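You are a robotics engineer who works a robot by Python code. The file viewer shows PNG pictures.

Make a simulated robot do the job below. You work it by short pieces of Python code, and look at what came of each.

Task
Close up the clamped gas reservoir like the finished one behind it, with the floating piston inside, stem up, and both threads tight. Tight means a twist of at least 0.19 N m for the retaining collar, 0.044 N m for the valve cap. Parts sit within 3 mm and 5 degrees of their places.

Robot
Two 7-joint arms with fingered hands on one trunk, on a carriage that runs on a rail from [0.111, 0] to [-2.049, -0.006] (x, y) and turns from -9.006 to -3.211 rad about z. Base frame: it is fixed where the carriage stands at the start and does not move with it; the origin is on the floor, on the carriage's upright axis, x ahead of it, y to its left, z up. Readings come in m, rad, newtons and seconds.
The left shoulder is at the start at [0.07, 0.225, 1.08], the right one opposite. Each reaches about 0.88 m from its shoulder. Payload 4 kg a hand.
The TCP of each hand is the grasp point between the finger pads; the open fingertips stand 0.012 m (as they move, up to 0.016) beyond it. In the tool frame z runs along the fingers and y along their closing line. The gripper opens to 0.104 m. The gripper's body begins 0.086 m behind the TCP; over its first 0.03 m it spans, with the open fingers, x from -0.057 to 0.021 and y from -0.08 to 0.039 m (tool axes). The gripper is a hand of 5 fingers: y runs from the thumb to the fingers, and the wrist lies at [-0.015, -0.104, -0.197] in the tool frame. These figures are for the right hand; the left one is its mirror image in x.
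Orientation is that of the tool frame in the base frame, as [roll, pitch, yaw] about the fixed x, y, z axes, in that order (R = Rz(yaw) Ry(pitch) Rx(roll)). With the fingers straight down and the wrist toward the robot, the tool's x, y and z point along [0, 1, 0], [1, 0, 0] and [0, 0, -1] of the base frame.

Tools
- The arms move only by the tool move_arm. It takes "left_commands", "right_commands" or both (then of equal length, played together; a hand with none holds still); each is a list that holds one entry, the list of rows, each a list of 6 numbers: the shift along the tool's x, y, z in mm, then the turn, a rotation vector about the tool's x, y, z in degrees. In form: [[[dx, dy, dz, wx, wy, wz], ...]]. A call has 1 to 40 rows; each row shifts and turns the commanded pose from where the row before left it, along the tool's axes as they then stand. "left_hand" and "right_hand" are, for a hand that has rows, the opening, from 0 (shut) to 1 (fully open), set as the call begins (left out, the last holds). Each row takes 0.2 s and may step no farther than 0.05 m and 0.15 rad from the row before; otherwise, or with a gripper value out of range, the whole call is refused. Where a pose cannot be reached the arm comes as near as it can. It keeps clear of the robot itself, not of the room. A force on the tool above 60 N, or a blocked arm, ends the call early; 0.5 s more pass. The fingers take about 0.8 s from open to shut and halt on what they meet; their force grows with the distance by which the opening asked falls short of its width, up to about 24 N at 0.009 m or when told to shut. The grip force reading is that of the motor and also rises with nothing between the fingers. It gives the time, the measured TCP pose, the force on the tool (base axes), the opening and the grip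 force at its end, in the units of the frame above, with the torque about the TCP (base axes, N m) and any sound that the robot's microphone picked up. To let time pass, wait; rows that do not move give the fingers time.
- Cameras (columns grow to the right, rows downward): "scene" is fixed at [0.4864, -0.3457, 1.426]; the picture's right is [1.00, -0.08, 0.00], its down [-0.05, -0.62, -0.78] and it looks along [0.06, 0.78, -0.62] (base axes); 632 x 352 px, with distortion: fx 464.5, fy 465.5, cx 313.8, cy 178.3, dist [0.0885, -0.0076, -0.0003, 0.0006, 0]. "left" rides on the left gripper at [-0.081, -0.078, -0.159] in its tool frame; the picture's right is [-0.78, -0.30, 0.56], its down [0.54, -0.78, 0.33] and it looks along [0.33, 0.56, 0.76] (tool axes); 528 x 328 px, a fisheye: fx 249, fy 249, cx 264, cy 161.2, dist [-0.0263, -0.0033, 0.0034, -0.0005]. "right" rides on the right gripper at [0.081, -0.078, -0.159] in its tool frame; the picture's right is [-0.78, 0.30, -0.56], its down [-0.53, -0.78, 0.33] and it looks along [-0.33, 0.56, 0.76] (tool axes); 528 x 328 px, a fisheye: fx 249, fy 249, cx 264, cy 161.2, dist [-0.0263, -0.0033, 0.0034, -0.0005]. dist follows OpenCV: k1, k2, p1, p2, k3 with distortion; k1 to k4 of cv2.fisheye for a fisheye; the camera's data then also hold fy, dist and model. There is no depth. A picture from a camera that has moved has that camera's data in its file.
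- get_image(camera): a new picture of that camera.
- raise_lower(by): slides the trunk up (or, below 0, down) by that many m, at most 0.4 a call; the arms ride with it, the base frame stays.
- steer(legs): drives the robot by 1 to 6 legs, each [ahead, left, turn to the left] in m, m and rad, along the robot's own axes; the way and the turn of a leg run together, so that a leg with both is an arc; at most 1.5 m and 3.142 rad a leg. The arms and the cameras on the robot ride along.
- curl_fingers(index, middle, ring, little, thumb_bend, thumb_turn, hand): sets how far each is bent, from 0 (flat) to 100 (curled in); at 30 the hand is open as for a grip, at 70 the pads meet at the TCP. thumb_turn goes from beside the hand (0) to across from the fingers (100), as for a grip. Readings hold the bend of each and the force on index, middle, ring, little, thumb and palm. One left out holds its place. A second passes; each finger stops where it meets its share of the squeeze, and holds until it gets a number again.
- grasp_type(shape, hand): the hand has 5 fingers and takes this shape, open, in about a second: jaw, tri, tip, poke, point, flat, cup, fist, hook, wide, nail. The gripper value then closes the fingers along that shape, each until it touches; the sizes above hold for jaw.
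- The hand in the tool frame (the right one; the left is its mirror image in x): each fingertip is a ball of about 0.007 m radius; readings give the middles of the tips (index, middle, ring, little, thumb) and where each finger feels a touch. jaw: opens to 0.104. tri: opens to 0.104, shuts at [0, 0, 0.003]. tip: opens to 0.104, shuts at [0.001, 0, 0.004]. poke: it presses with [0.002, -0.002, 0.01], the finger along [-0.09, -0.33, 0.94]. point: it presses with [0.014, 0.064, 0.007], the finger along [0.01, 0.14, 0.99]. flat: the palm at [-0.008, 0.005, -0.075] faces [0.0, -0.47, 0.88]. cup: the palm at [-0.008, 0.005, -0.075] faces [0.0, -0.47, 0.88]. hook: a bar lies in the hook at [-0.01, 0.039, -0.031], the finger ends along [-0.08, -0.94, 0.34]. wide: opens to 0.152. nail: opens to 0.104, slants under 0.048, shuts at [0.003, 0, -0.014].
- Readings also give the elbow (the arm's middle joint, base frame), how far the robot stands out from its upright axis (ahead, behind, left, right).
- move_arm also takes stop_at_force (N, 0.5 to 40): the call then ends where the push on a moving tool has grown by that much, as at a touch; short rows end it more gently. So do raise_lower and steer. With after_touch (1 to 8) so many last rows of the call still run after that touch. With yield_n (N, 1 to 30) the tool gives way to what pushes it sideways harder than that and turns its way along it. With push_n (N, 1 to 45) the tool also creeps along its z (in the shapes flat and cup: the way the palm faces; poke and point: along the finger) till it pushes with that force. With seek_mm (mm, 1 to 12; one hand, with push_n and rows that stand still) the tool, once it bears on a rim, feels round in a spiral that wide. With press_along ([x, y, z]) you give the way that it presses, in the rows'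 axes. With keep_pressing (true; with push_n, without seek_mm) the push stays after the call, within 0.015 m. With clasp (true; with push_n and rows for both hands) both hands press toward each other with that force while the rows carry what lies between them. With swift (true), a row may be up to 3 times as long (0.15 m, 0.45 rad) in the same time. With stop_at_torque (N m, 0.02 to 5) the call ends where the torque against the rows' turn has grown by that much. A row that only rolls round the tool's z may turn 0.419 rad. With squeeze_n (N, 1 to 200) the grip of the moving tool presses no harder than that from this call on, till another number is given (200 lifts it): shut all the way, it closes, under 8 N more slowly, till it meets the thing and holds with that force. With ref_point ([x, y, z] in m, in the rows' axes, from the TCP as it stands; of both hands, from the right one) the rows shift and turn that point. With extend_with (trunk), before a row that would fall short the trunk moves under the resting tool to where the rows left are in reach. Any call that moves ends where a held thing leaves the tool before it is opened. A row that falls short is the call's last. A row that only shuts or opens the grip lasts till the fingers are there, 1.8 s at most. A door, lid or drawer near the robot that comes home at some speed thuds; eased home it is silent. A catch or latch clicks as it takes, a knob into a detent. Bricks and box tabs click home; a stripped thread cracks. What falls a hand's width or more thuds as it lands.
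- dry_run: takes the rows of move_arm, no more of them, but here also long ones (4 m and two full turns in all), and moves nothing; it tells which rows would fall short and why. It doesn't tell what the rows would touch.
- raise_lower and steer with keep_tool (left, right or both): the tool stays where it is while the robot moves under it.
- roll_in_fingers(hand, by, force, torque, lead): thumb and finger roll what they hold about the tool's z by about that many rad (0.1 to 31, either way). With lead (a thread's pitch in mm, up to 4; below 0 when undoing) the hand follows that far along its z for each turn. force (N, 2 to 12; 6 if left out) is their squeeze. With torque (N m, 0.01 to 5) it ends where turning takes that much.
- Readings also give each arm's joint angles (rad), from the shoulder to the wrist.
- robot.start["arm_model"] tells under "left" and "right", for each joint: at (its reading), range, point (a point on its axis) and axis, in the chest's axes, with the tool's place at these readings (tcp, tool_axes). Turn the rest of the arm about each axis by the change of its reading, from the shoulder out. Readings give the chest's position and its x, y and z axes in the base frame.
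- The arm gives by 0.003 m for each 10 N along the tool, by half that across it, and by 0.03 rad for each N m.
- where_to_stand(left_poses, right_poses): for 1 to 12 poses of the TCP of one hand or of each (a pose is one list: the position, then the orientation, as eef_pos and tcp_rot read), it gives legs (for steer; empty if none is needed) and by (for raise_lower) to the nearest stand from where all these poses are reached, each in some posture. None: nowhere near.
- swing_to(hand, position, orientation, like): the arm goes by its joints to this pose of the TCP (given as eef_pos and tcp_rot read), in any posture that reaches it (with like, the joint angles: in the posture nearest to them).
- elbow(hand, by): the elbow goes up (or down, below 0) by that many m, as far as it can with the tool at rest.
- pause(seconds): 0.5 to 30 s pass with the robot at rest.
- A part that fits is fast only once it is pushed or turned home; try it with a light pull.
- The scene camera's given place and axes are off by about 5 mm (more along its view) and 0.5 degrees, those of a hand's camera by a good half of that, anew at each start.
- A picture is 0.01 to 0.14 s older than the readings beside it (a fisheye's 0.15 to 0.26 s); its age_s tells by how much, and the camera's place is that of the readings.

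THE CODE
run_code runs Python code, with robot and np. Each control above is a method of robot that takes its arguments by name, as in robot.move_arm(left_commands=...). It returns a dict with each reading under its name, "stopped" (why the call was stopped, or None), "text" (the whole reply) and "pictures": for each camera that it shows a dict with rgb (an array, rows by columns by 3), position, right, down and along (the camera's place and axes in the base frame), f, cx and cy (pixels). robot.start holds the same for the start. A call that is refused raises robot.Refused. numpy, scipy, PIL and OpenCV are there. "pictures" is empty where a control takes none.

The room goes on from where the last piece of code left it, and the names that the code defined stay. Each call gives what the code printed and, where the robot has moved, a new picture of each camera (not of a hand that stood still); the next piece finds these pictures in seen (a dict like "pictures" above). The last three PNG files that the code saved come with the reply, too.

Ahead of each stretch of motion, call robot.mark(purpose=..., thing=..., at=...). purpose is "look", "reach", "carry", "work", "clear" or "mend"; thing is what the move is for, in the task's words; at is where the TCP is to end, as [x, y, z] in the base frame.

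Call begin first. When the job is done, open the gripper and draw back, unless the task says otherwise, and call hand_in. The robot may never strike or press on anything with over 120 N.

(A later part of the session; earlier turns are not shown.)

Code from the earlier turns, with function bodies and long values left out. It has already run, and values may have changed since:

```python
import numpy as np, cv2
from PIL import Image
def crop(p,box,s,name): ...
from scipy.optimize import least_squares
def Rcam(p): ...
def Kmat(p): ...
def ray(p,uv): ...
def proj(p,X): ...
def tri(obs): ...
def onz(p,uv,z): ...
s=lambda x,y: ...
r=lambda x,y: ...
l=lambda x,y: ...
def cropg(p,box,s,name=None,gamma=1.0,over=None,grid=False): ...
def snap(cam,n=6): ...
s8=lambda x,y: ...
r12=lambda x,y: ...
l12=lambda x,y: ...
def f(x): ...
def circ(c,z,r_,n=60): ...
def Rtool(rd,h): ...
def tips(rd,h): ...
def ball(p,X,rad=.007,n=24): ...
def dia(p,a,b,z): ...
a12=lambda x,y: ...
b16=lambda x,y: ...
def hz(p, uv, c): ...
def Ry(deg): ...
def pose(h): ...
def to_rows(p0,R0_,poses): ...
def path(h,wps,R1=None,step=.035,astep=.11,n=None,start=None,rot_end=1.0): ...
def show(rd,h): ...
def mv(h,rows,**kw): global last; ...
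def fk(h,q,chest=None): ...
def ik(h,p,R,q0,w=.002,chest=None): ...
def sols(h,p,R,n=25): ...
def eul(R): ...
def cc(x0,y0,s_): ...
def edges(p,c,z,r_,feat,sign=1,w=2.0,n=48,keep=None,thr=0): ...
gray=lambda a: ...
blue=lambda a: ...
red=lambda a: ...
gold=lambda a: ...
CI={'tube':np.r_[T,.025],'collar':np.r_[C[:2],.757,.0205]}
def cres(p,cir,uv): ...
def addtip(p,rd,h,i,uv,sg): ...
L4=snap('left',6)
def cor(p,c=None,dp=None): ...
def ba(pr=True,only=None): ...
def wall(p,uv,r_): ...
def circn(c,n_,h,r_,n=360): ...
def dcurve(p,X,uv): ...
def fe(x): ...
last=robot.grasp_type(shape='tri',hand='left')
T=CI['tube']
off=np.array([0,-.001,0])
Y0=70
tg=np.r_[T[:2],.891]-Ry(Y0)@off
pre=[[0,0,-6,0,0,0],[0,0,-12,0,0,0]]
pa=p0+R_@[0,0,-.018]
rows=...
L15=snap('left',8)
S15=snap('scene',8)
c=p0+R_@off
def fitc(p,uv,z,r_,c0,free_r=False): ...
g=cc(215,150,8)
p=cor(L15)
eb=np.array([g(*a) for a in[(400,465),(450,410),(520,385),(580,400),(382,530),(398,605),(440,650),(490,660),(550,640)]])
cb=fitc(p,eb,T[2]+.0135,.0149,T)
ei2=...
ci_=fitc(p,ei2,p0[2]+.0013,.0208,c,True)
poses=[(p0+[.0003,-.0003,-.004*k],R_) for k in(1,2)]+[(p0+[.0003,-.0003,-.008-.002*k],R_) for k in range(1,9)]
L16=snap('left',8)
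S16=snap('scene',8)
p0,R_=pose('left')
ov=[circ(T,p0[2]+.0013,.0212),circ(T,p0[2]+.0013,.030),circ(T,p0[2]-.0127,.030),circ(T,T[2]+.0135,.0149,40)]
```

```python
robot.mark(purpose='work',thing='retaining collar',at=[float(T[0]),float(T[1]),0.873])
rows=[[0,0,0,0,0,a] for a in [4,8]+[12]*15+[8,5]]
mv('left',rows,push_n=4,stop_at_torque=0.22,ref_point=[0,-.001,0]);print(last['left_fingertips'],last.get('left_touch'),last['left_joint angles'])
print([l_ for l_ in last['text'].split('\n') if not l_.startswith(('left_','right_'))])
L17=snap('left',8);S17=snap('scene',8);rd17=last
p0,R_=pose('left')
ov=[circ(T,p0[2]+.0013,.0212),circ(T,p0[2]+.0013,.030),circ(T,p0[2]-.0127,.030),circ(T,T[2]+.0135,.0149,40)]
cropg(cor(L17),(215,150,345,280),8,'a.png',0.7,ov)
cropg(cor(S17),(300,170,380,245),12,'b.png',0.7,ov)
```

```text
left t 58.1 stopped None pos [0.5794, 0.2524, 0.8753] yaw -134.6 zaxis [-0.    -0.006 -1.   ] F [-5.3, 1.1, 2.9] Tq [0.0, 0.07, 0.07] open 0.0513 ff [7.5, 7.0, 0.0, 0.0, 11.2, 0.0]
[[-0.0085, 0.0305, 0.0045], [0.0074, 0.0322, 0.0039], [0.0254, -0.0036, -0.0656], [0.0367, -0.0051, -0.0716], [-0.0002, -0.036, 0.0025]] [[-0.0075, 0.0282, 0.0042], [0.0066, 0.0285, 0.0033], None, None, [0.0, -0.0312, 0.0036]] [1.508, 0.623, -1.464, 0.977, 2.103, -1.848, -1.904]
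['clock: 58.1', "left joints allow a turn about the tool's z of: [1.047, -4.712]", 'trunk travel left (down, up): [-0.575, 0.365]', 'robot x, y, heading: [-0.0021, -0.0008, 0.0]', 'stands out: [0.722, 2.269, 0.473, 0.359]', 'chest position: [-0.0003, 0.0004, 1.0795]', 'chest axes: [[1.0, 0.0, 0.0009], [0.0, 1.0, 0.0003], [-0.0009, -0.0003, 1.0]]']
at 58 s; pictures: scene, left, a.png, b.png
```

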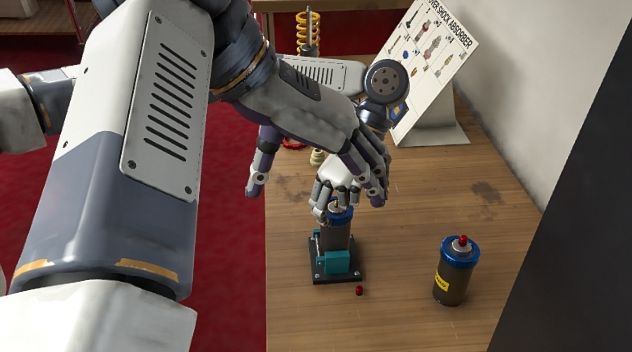

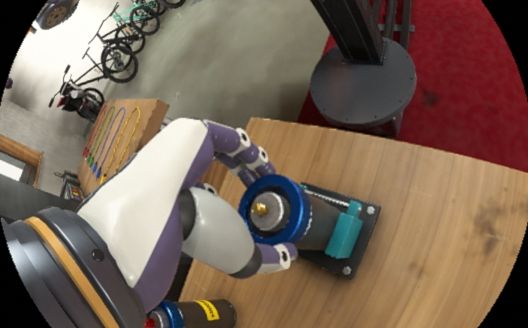

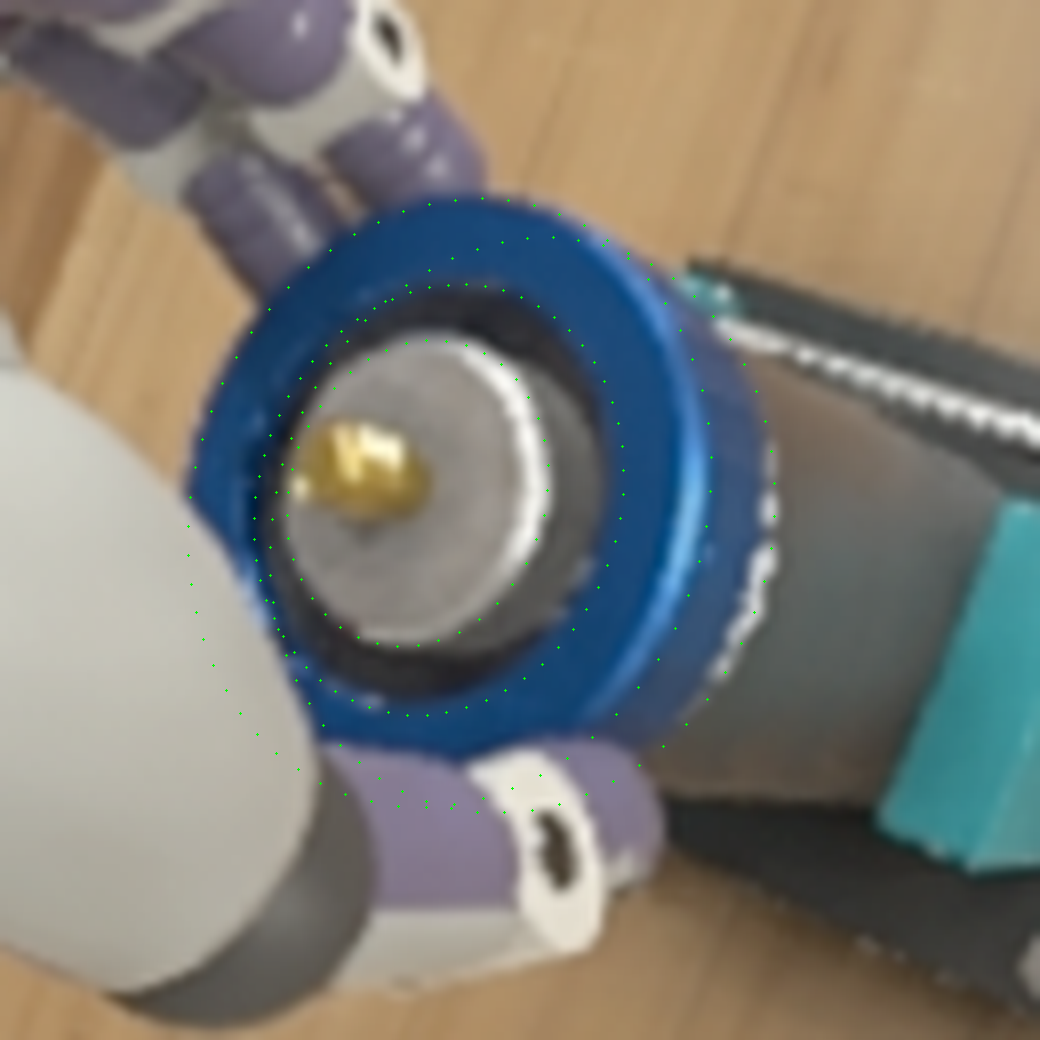

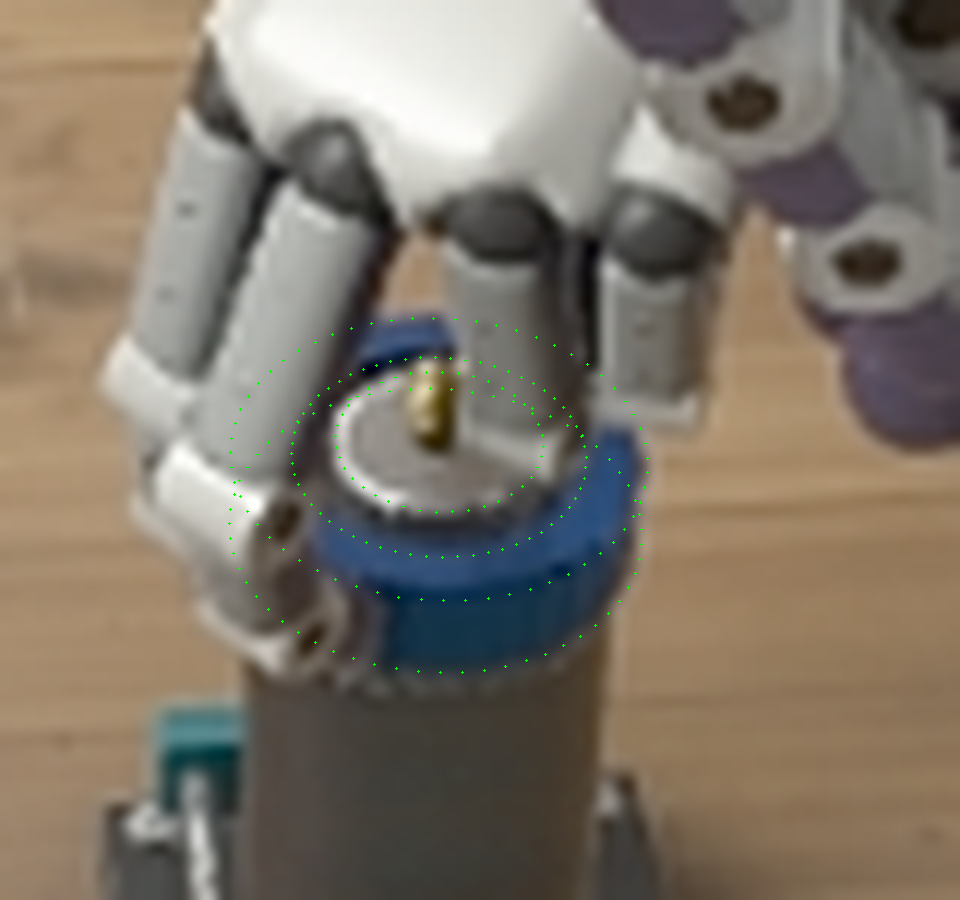

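```python
def cen(yaw): return np.array([-.0009,.0003,0])*(70-yaw)/205
def turnrows(y0,incs,dz=0):
    ys=y0+np.cumsum(incs);P=lambda y,k:(cen(y)-Ry(y)@off+[0,0,dz*k],Ry(y))
    return to_rows(*P(y0,0),[P(y,(i+1)/len(ys)) for i,y in enumerate(ys)]),float(ys[-1])
def ramp(total,mx):
    n=int(np.ceil(abs(total)/mx))+1;w=np.ones(n);w[0]=w[-1]=.5;return list(w/w.sum()*total)
yawc=-135.
back,y1=turnrows(yawc,ramp(210,8.4*2.6))
print(np.round(back[3],2))
try: print(robot.dry_run(left_commands=[back])['text'].split('\n')[0])
except Exception as e: print(e)
try:
    mv('left',[[0]*6]*2+back,left_hand=0.73)
except robot.Refused as e:
    print('refused',e)
    back=[[0,0,0,0,0,-a] for a in ramp(210,22)]
    mv('left',[[0]*6]*2+back,left_hand=0.73)
yawc=y1
print(last['left_joint angles'])
L18=snap('left',6)
cropg(cor(L18),(215,150,345,280),8,'a.png',0.7,ov)
```

```text
[ 4.5e-01 -2.0e-02  0.0e+00  0.0e+00  0.0e+00 -2.1e+01]
every row is in reach
left t 62.4 stopped None pos [0.584, 0.2526, 0.8754] yaw 75.1 zaxis [ 0.002  0.003 -1.   ] F [-0.6, -0.3, 0.0] Tq [-0.02, -0.02, 0.01] open 0.0778 ff [0.0, 0.1, 0.0, 0.1, 0.0, 0.0]
[1.663, 0.641, -1.721, 1.651, 1.147, -1.901, 2.255]
at 62 s; pictures: scene, left, a.png
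```

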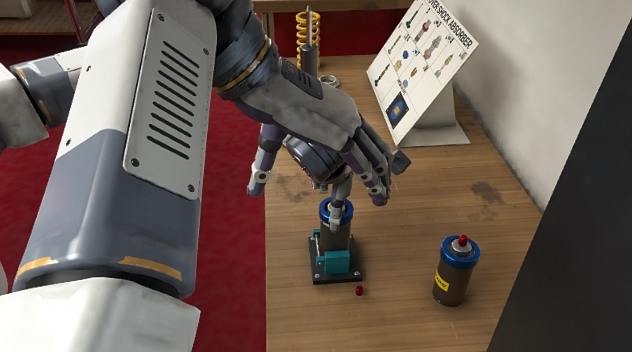

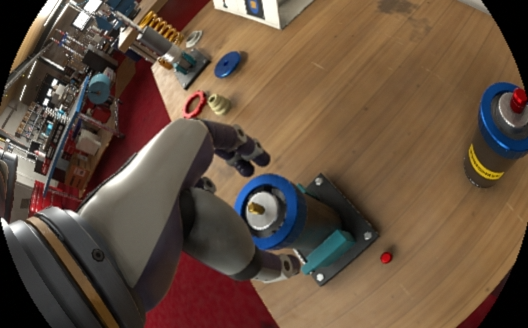

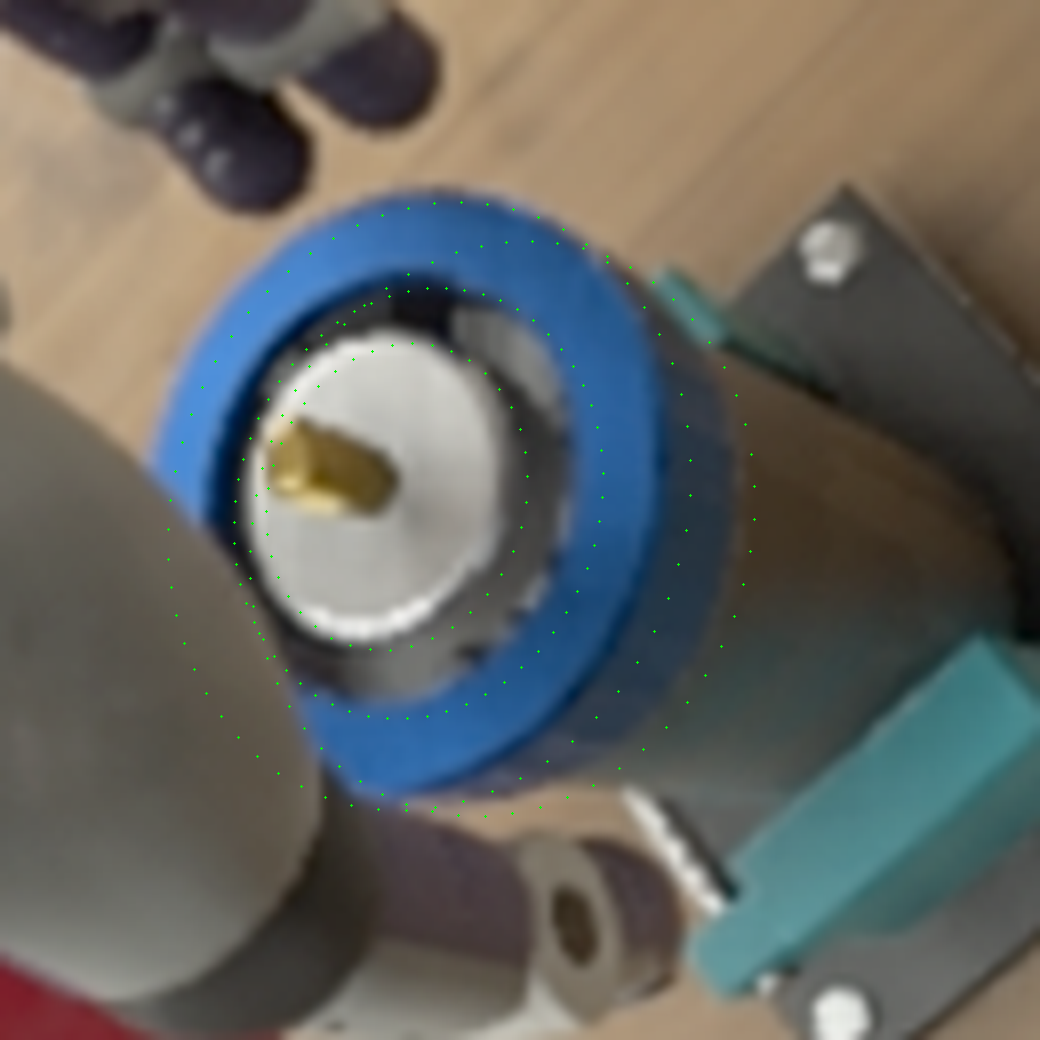

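```python
cropg(cor(L4),(215,15,335,135),9,'a.png',0.8)
cropg(cor(L18),(228,168,312,256),12,'b.png',0.8)
```

```text
at 62 s; pictures: a.png, b.png
```

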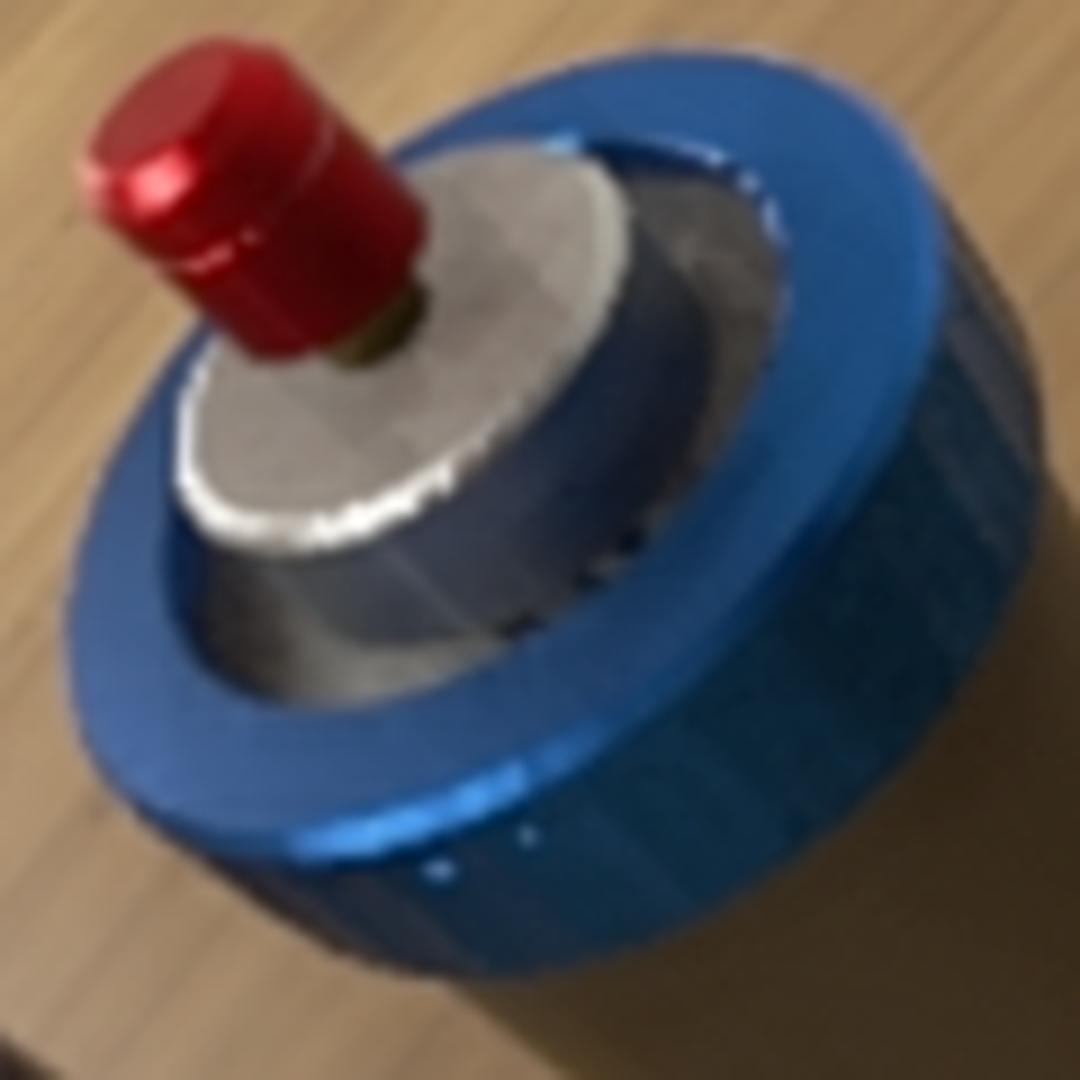

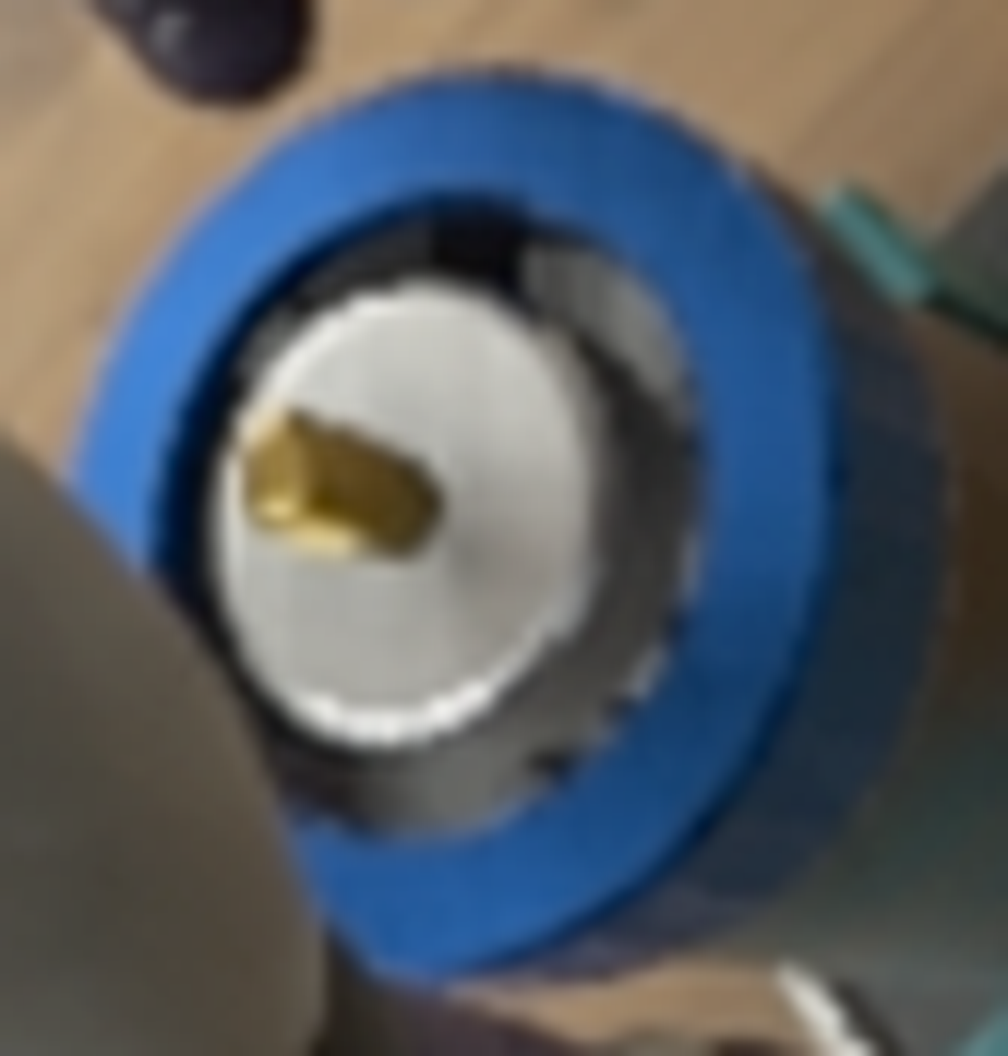

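```python
def rel(p,eb,ei,c0,zc):
    def f_(x): return np.r_[cres(p,np.r_[x[:2],zc+x[2],x[3]],eb),cres(p,np.r_[x[:2],zc,x[4]],ei)]
    o=least_squares(f_,np.r_[c0[:2],.005,.015,.021],x_scale=.001);return o.x.round(4),round(float(np.sqrt((o.fun**2).mean())),2)
g=cc(215,15,9)
print('finished',rel(cor(L4),np.array([g(*a) for a in[(175,440),(190,510),(240,548),(310,553),(400,525),(500,448),(585,345),(628,240),(610,175),(540,142),(460,155),(210,340)]]),
 np.array([g(*a) for a in[(165,560),(185,650),(250,703),(340,712),(450,682),(570,610),(690,490),(770,360),(788,260),(750,180),(670,142)]]),CI['fin'],CI['fin'][2]))
g=cc(228,168,12)
print('ours',rel(cor(L18),np.array([g(*a) for a in[(210,530),(228,630),(290,715),(380,746),(480,712),(565,630),(600,520),(580,380),(510,305),(420,282),(320,320),(240,410)]]),
 np.array([g(*a) for a in[(150,530),(185,400),(260,285),(360,212),(460,190),(590,235),(675,335),(708,470),(690,620),(620,740),(520,815),(410,845)]]),T,.8765))
```

```text
finished (array([0.7716, 0.1575, 0.0062, 0.0152, 0.0213]), 0.34)
ours (array([0.5807, 0.2551, 0.0017, 0.0153, 0.0219]), 0.19)
at 62 s; pictures: none, as the robot has not moved
```

```python
def info(rd): print('  ',rd.get('left_touch'),[l_ for l_ in rd['text'].split('\n') if not l_.startswith(('left_','right_','clock','trunk','robot x','stands','chest'))])
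mv('left',[[1.3,.3,0,0,0,0]],left_hand=0.0,squeeze_n=12);info(last)
rows,y1=turnrows(yawc,ramp(-225,13))
mv('left',rows,push_n=4,stop_at_torque=0.22);info(last);yawc=y1
L19=snap('left',8);S19=snap('scene',8)
cropg(cor(L19),(228,168,312,256),12,'b.png',0.8)
```

```text
left t 63.0 stopped None pos [0.5809, 0.2523, 0.8735] yaw 75.0 zaxis [-0.001  0.002 -1.   ] F [0.1, -0.4, -0.4] Tq [0.0, -0.03, 0.02] open 0.0649 ff [0.0, 0.1, 0.0, 0.1, 0.0, 0.0]
   None ["left joints allow a turn about the tool's z of: [4.712, -1.047]"]
left t 67.4 stopped None pos [0.5793, 0.2525, 0.8692] yaw -149.6 zaxis [ 0.005 -0.007 -1.   ] F [-3.0, 0.9, 3.8] Tq [0.04, 0.06, 0.04] open 0.0515 ff [6.6, 7.1, 0.0, 0.0, 10.9, 0.0]
   [[-0.0074, 0.0266, 0.0038], [0.0074, 0.0276, 0.004], None, None, [-0.0005, -0.0314, 0.0024]] ["left joints allow a turn about the tool's z of: [0.873, -4.887]"]
at 67 s; pictures: scene, left, b.png
```

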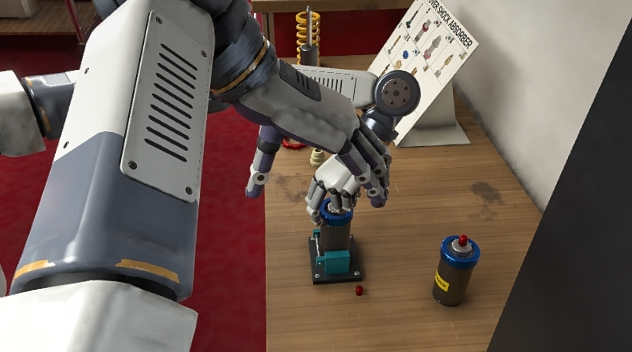

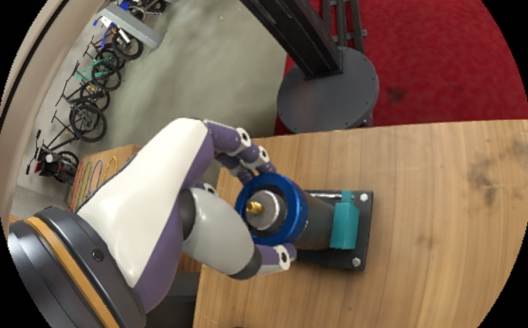

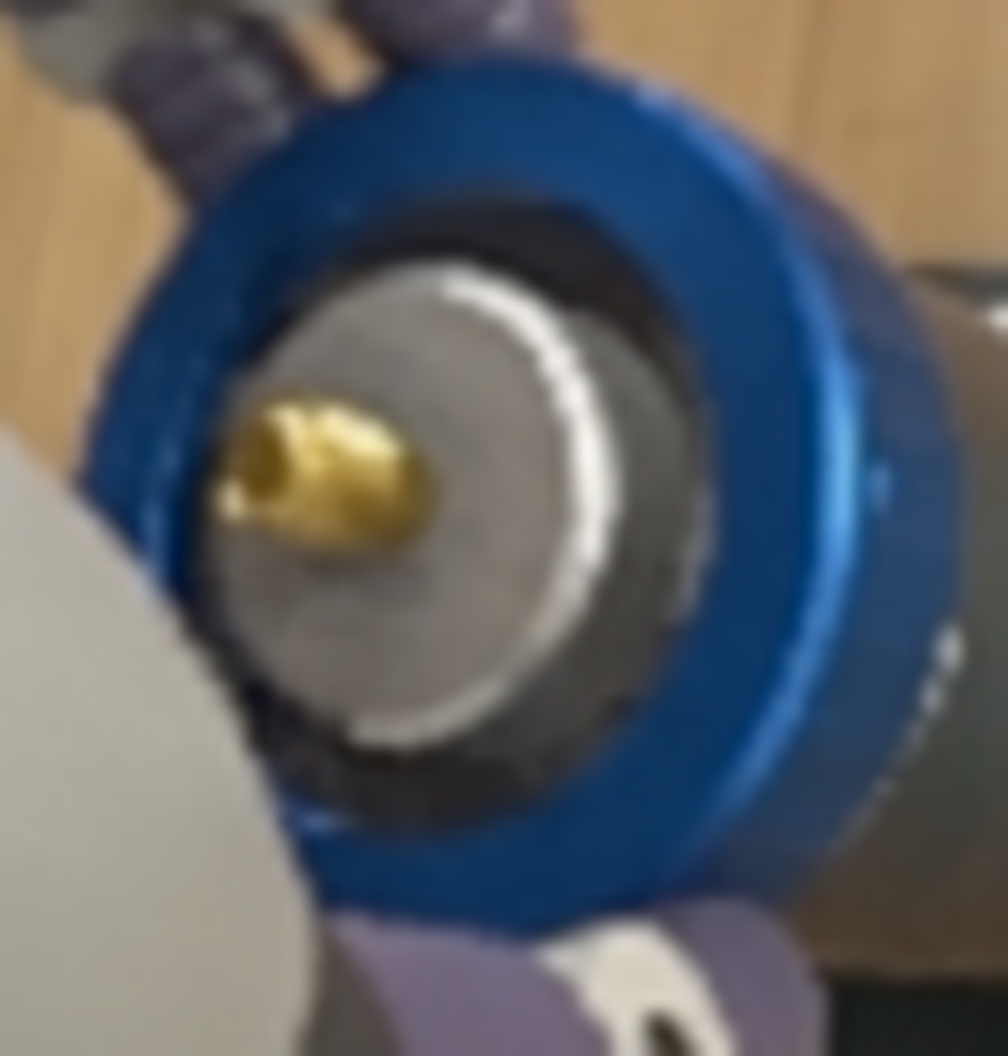

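```python
g=cc(228,168,12)
print('ours',rel(cor(L19),np.array([g(*a) for a in[(203,520),(225,630),(300,718),(390,750),(480,718),(565,635),(618,500),(595,380),(530,292),(430,262),(320,305),(230,400)]]),
 np.array([g(*a) for a in[(160,500),(195,385),(265,280),(370,205),(480,188),(600,228),(682,335),(715,470),(695,620),(620,740),(520,815),(410,842)]]),T,.8745))
for z in (.877,):
    pass
a=[cropg(cor(S),(312,192,364,236),12,None,0.8,[circ(T,.8732,.030)]) for S in(S16,S17,S19)]
Image.fromarray(np.hstack(a)).save('a.png')
```

```text
ours (array([0.5807, 0.2493, 0.0023, 0.0157, 0.0215]), 0.28)
at 67 s; pictures: a.png
```

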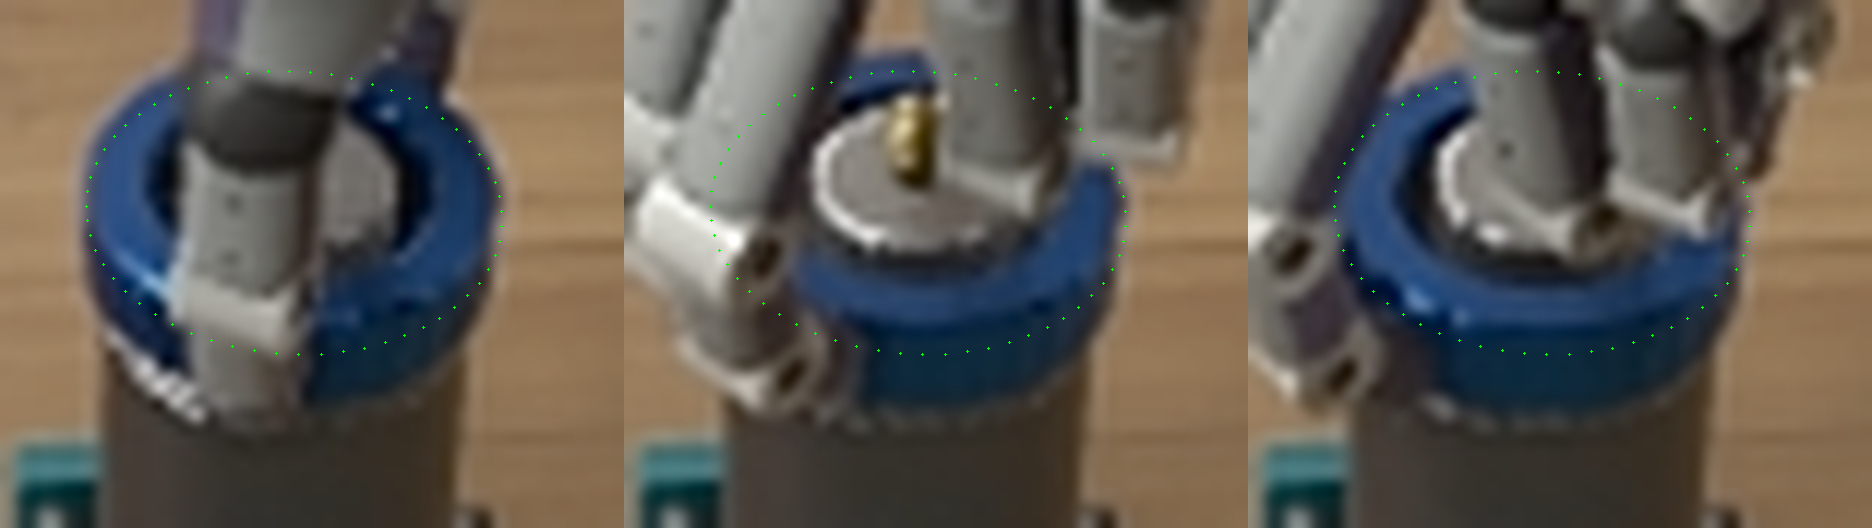

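```python
def stroke(dz,step=13,tq=.22):
    global yawc
    back,y1=turnrows(yawc,ramp(75-yawc,23),dz=dz)
    mv('left',[[0]*6]*2+back,left_hand=0.73);yawc=y1
    mv('left',[[0]*6],left_hand=0.0,squeeze_n=12)
    rows,y1=turnrows(yawc,ramp(-225,step))
    mv('left',rows,push_n=3,stop_at_torque=tq);info(last)
    if last['stopped']:
        R=Rtool(last,'left');y1=float(np.degrees(np.arctan2(R[1,1],R[0,1])))
    yawc=y1
stroke(.004)
L20=snap('left',8);S20=snap('scene',8)
cropg(cor(L20),(228,168,312,256),12,'b.png',0.8)
a=[cropg(cor(S),(312,192,364,236),12,None,0.8,[circ(T,.8732,.030)]) for S in(S17,S19,S20)]
Image.fromarray(np.hstack(a)).save('a.png')
```

```text
left t 71.9 stopped None pos [0.5825, 0.2526, 0.873] yaw 75.0 zaxis [ 0.003 -0.001 -1.   ] F [0.7, -0.4, -0.5] Tq [-0.02, 0.04, -0.01] open 0.0765 ff [0.0, 0.0, 0.0, 0.1, 0.0, 0.0]
left t 73.7 stopped None pos [0.5813, 0.2521, 0.8703] yaw 75.0 zaxis [ 0.003 -0.001 -1.   ] F [0.3, -0.4, 0.4] Tq [-0.03, -0.02, 0.0] open 0.0526 ff [5.7, 5.8, 0.1, 0.1, 11.3, 0.0]
left t 78.0 stopped None pos [0.5796, 0.2525, 0.8707] yaw -149.8 zaxis [-0.001 -0.006 -1.   ] F [1.3, 0.9, 3.6] Tq [0.04, 0.02, 0.04] open 0.0521 ff [5.8, 5.7, 0.0, 0.0, 12.1, 0.0]
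   [[-0.0078, 0.0279, 0.0037], [0.0081, 0.0286, 0.0034], None, None, [0.0006, -0.0307, 0.0031]] ["left joints allow a turn about the tool's z of: [0.873, -4.887]"]
at 78 s; pictures: scene, b.png, a.png
```

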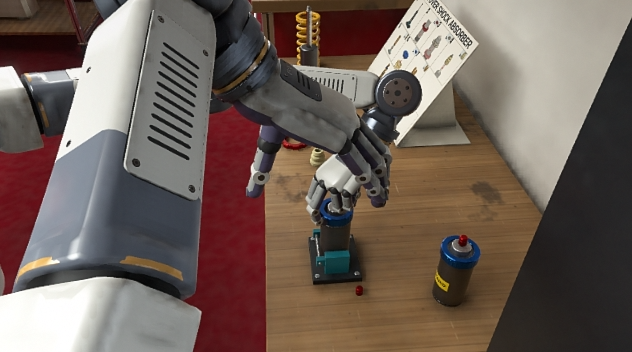

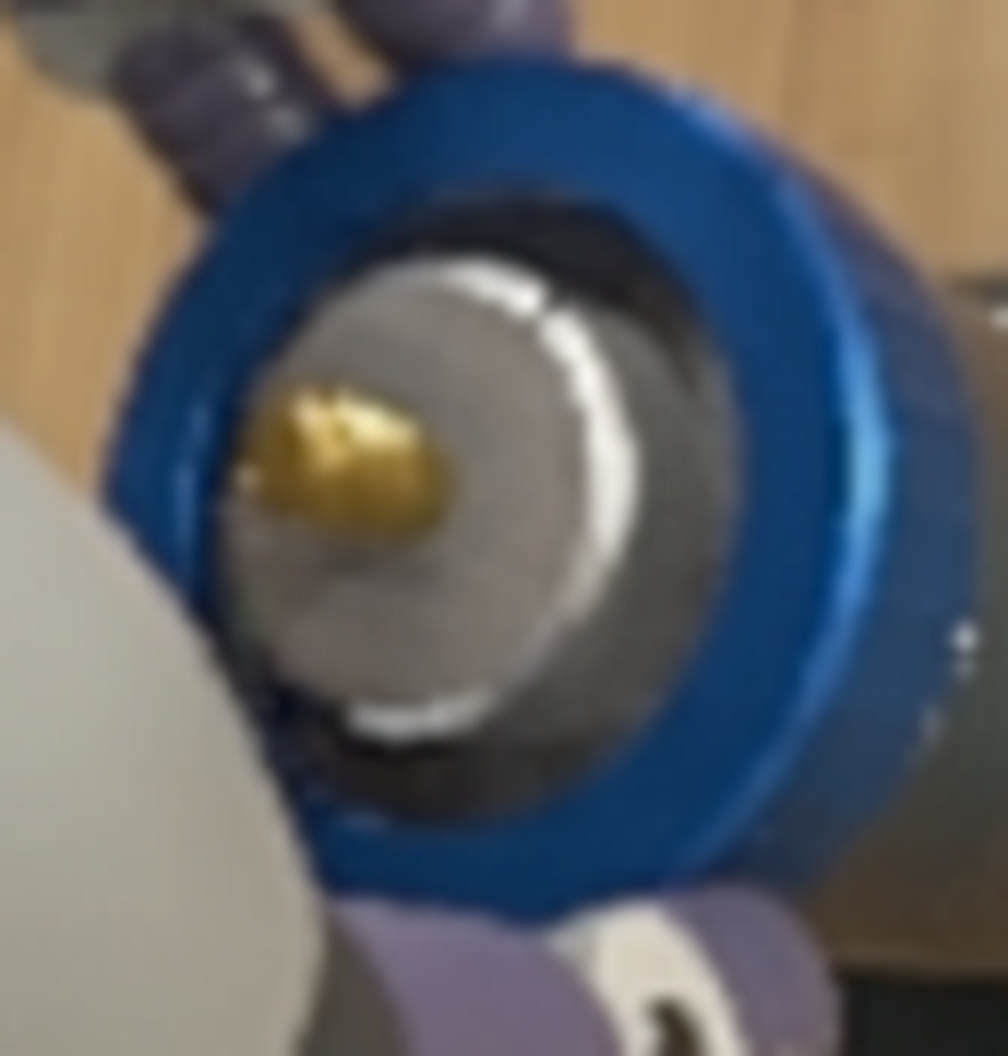

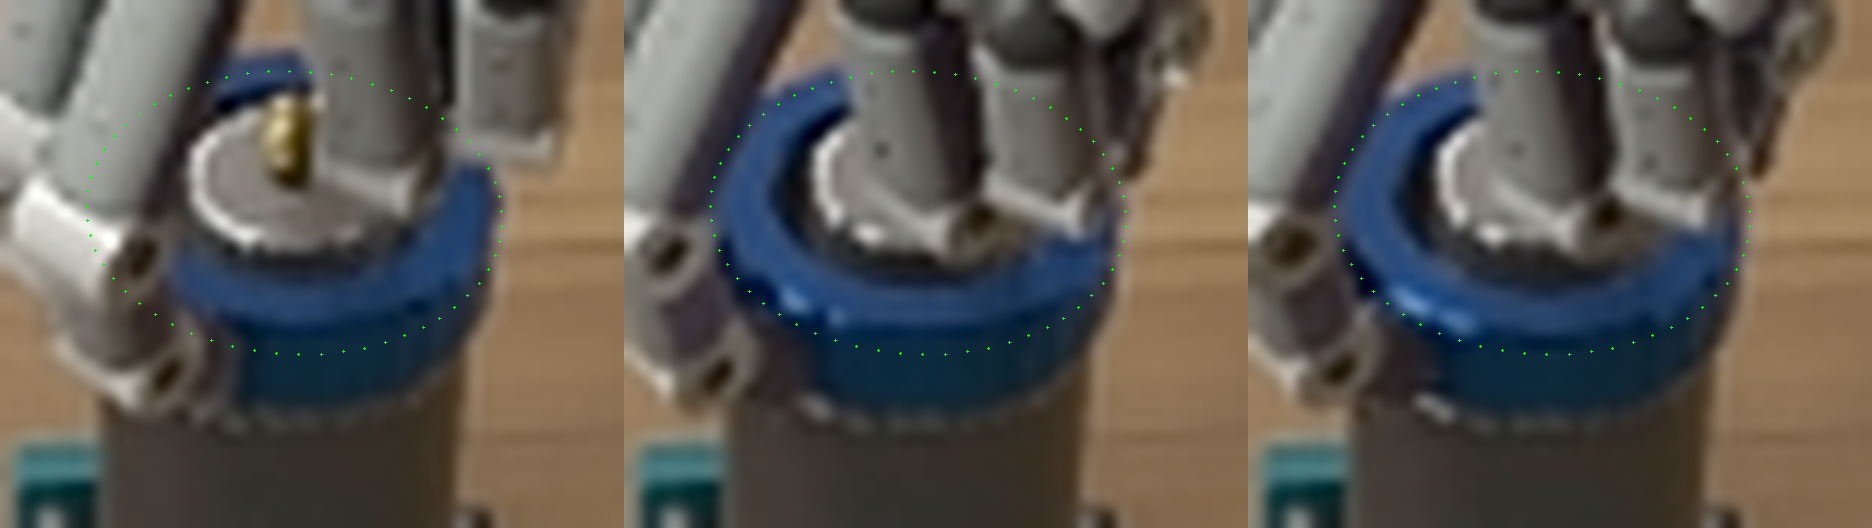

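```python
stroke(.001,step=10)
L21=snap('left',8);S21=snap('scene',8)
cropg(cor(L21),(228,168,312,256),12,'b.png',0.8)
a=[cropg(cor(S),(312,192,364,236),12,None,0.8,[circ(T,.8732,.030)]) for S in(S19,S20,S21)]
Image.fromarray(np.hstack(a)).save('a.png')
```

```text
left t 81.9 stopped None pos [0.5804, 0.2521, 0.8702] yaw 75.2 zaxis [ 0.006 -0.005 -1.   ] F [-0.7, -0.2, -0.2] Tq [0.01, -0.02, -0.04] open 0.0779 ff [0.0, 0.0, 0.0, 0.1, 0.0, 0.0]
left t 83.7 stopped None pos [0.5804, 0.252, 0.8698] yaw 75.2 zaxis [-0.001 -0.004 -1.   ] F [0.0, 0.3, -0.4] Tq [-0.01, 0.03, 0.02] open 0.0527 ff [5.4, 6.5, 0.0, 0.0, 11.3, 0.0]
left t 89.1 stopped None pos [0.5792, 0.2518, 0.8684] yaw -150.1 zaxis [ 0.002 -0.007 -1.   ] F [-0.1, 1.7, 2.5] Tq [0.04, -0.06, 0.03] open 0.0524 ff [6.1, 6.3, 0.0, 0.0, 12.0, 0.0]
   [[-0.0073, 0.0279, 0.0045], [0.0076, 0.0286, 0.0043], None, None, [-0.0005, -0.0311, 0.0031]] ["left joints allow a turn about the tool's z of: [0.873, -4.887]"]
at 89 s; pictures: scene, b.png, a.png
```

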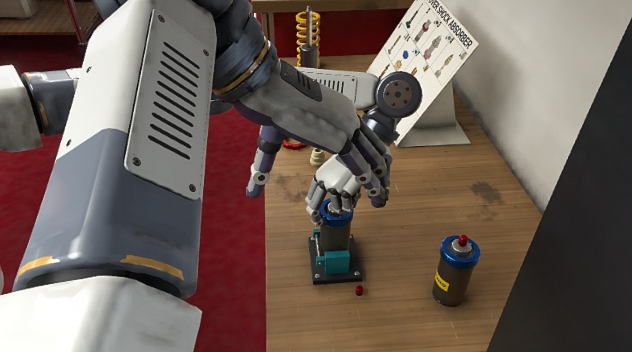

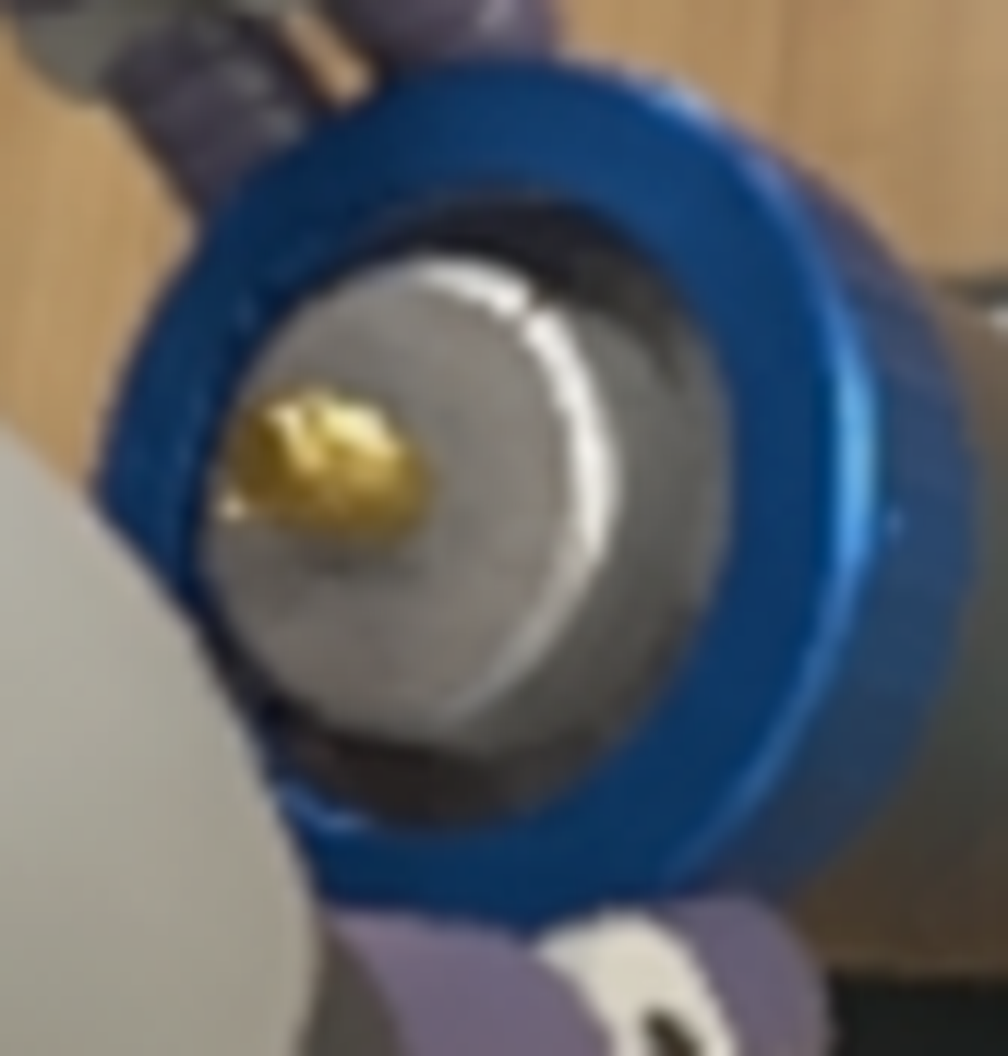

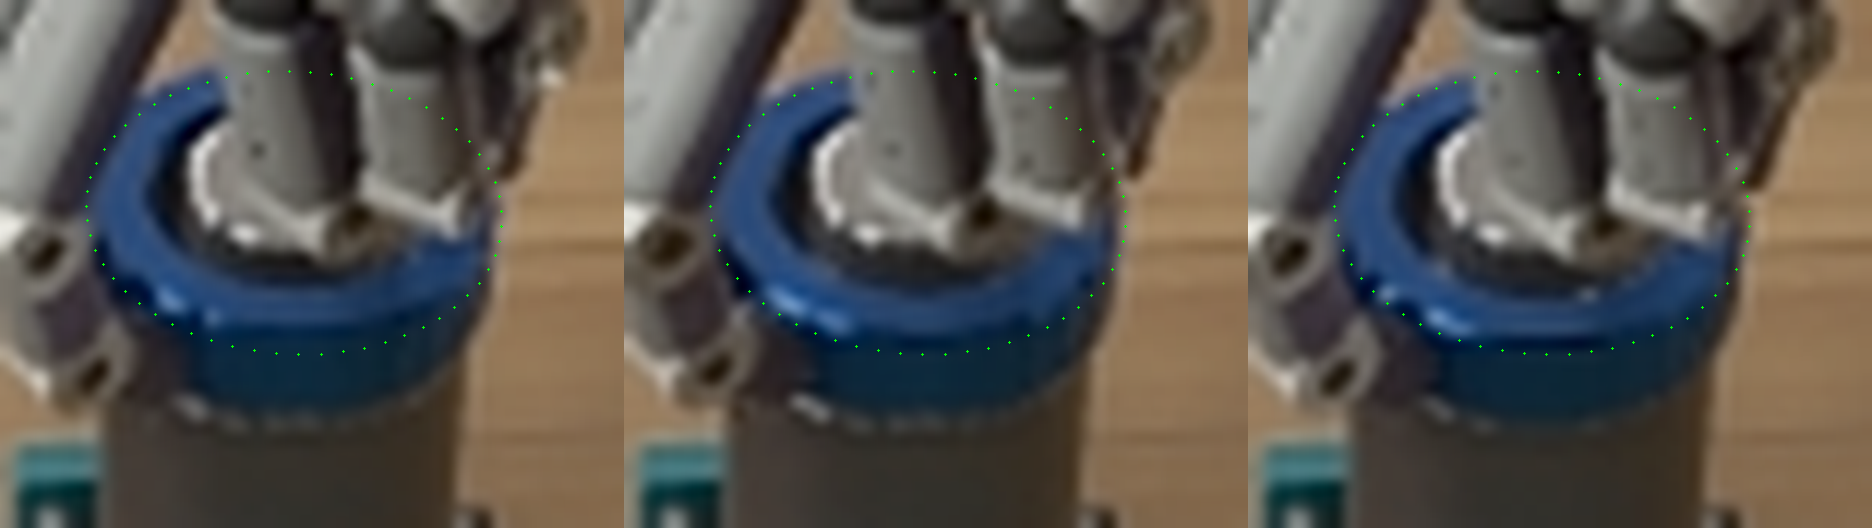

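```python
stroke(.0015,step=10)
L22=snap('left',8);S22=snap('scene',8)
cropg(cor(L22),(228,168,312,256),12,'b.png',0.8)
a=[cropg(cor(S),(312,192,364,236),12,None,0.8,[circ(T,.8732,.030)]) for S in(S20,S21,S22)]
Image.fromarray(np.hstack(a)).save('a.png')
```

```text
left t 93.0 stopped None pos [0.5808, 0.2532, 0.868] yaw 75.2 zaxis [ 0.002 -0.002 -1.   ] F [0.0, -0.5, 0.7] Tq [0.0, 0.0, -0.01] open 0.077 ff [0.1, 0.0, 0.1, 0.0, 0.0, 0.0]
left t 94.8 stopped None pos [0.581, 0.2533, 0.8684] yaw 75.0 zaxis [ 0.001 -0.002 -1.   ] F [0.7, 0.6, -0.1] Tq [0.02, 0.03, 0.04] open 0.0526 ff [5.8, 6.1, 0.1, 0.0, 10.9, 0.0]
left t 99.9 stopped None pos [0.5793, 0.2523, 0.8669] yaw -149.6 zaxis [ 0.005 -0.007 -1.   ] F [0.5, 1.5, 3.0] Tq [-0.01, 0.0, 0.02] open 0.0517 ff [5.9, 6.0, 0.1, 0.1, 12.3, 0.0]
   [[-0.0076, 0.0265, 0.0034], [0.0084, 0.027, 0.0033], None, None, [-0.0001, -0.031, 0.0025]] ["left joints allow a turn about the tool's z of: [0.873, -4.887]"]
at 100 s; pictures: scene, b.png, a.png
```

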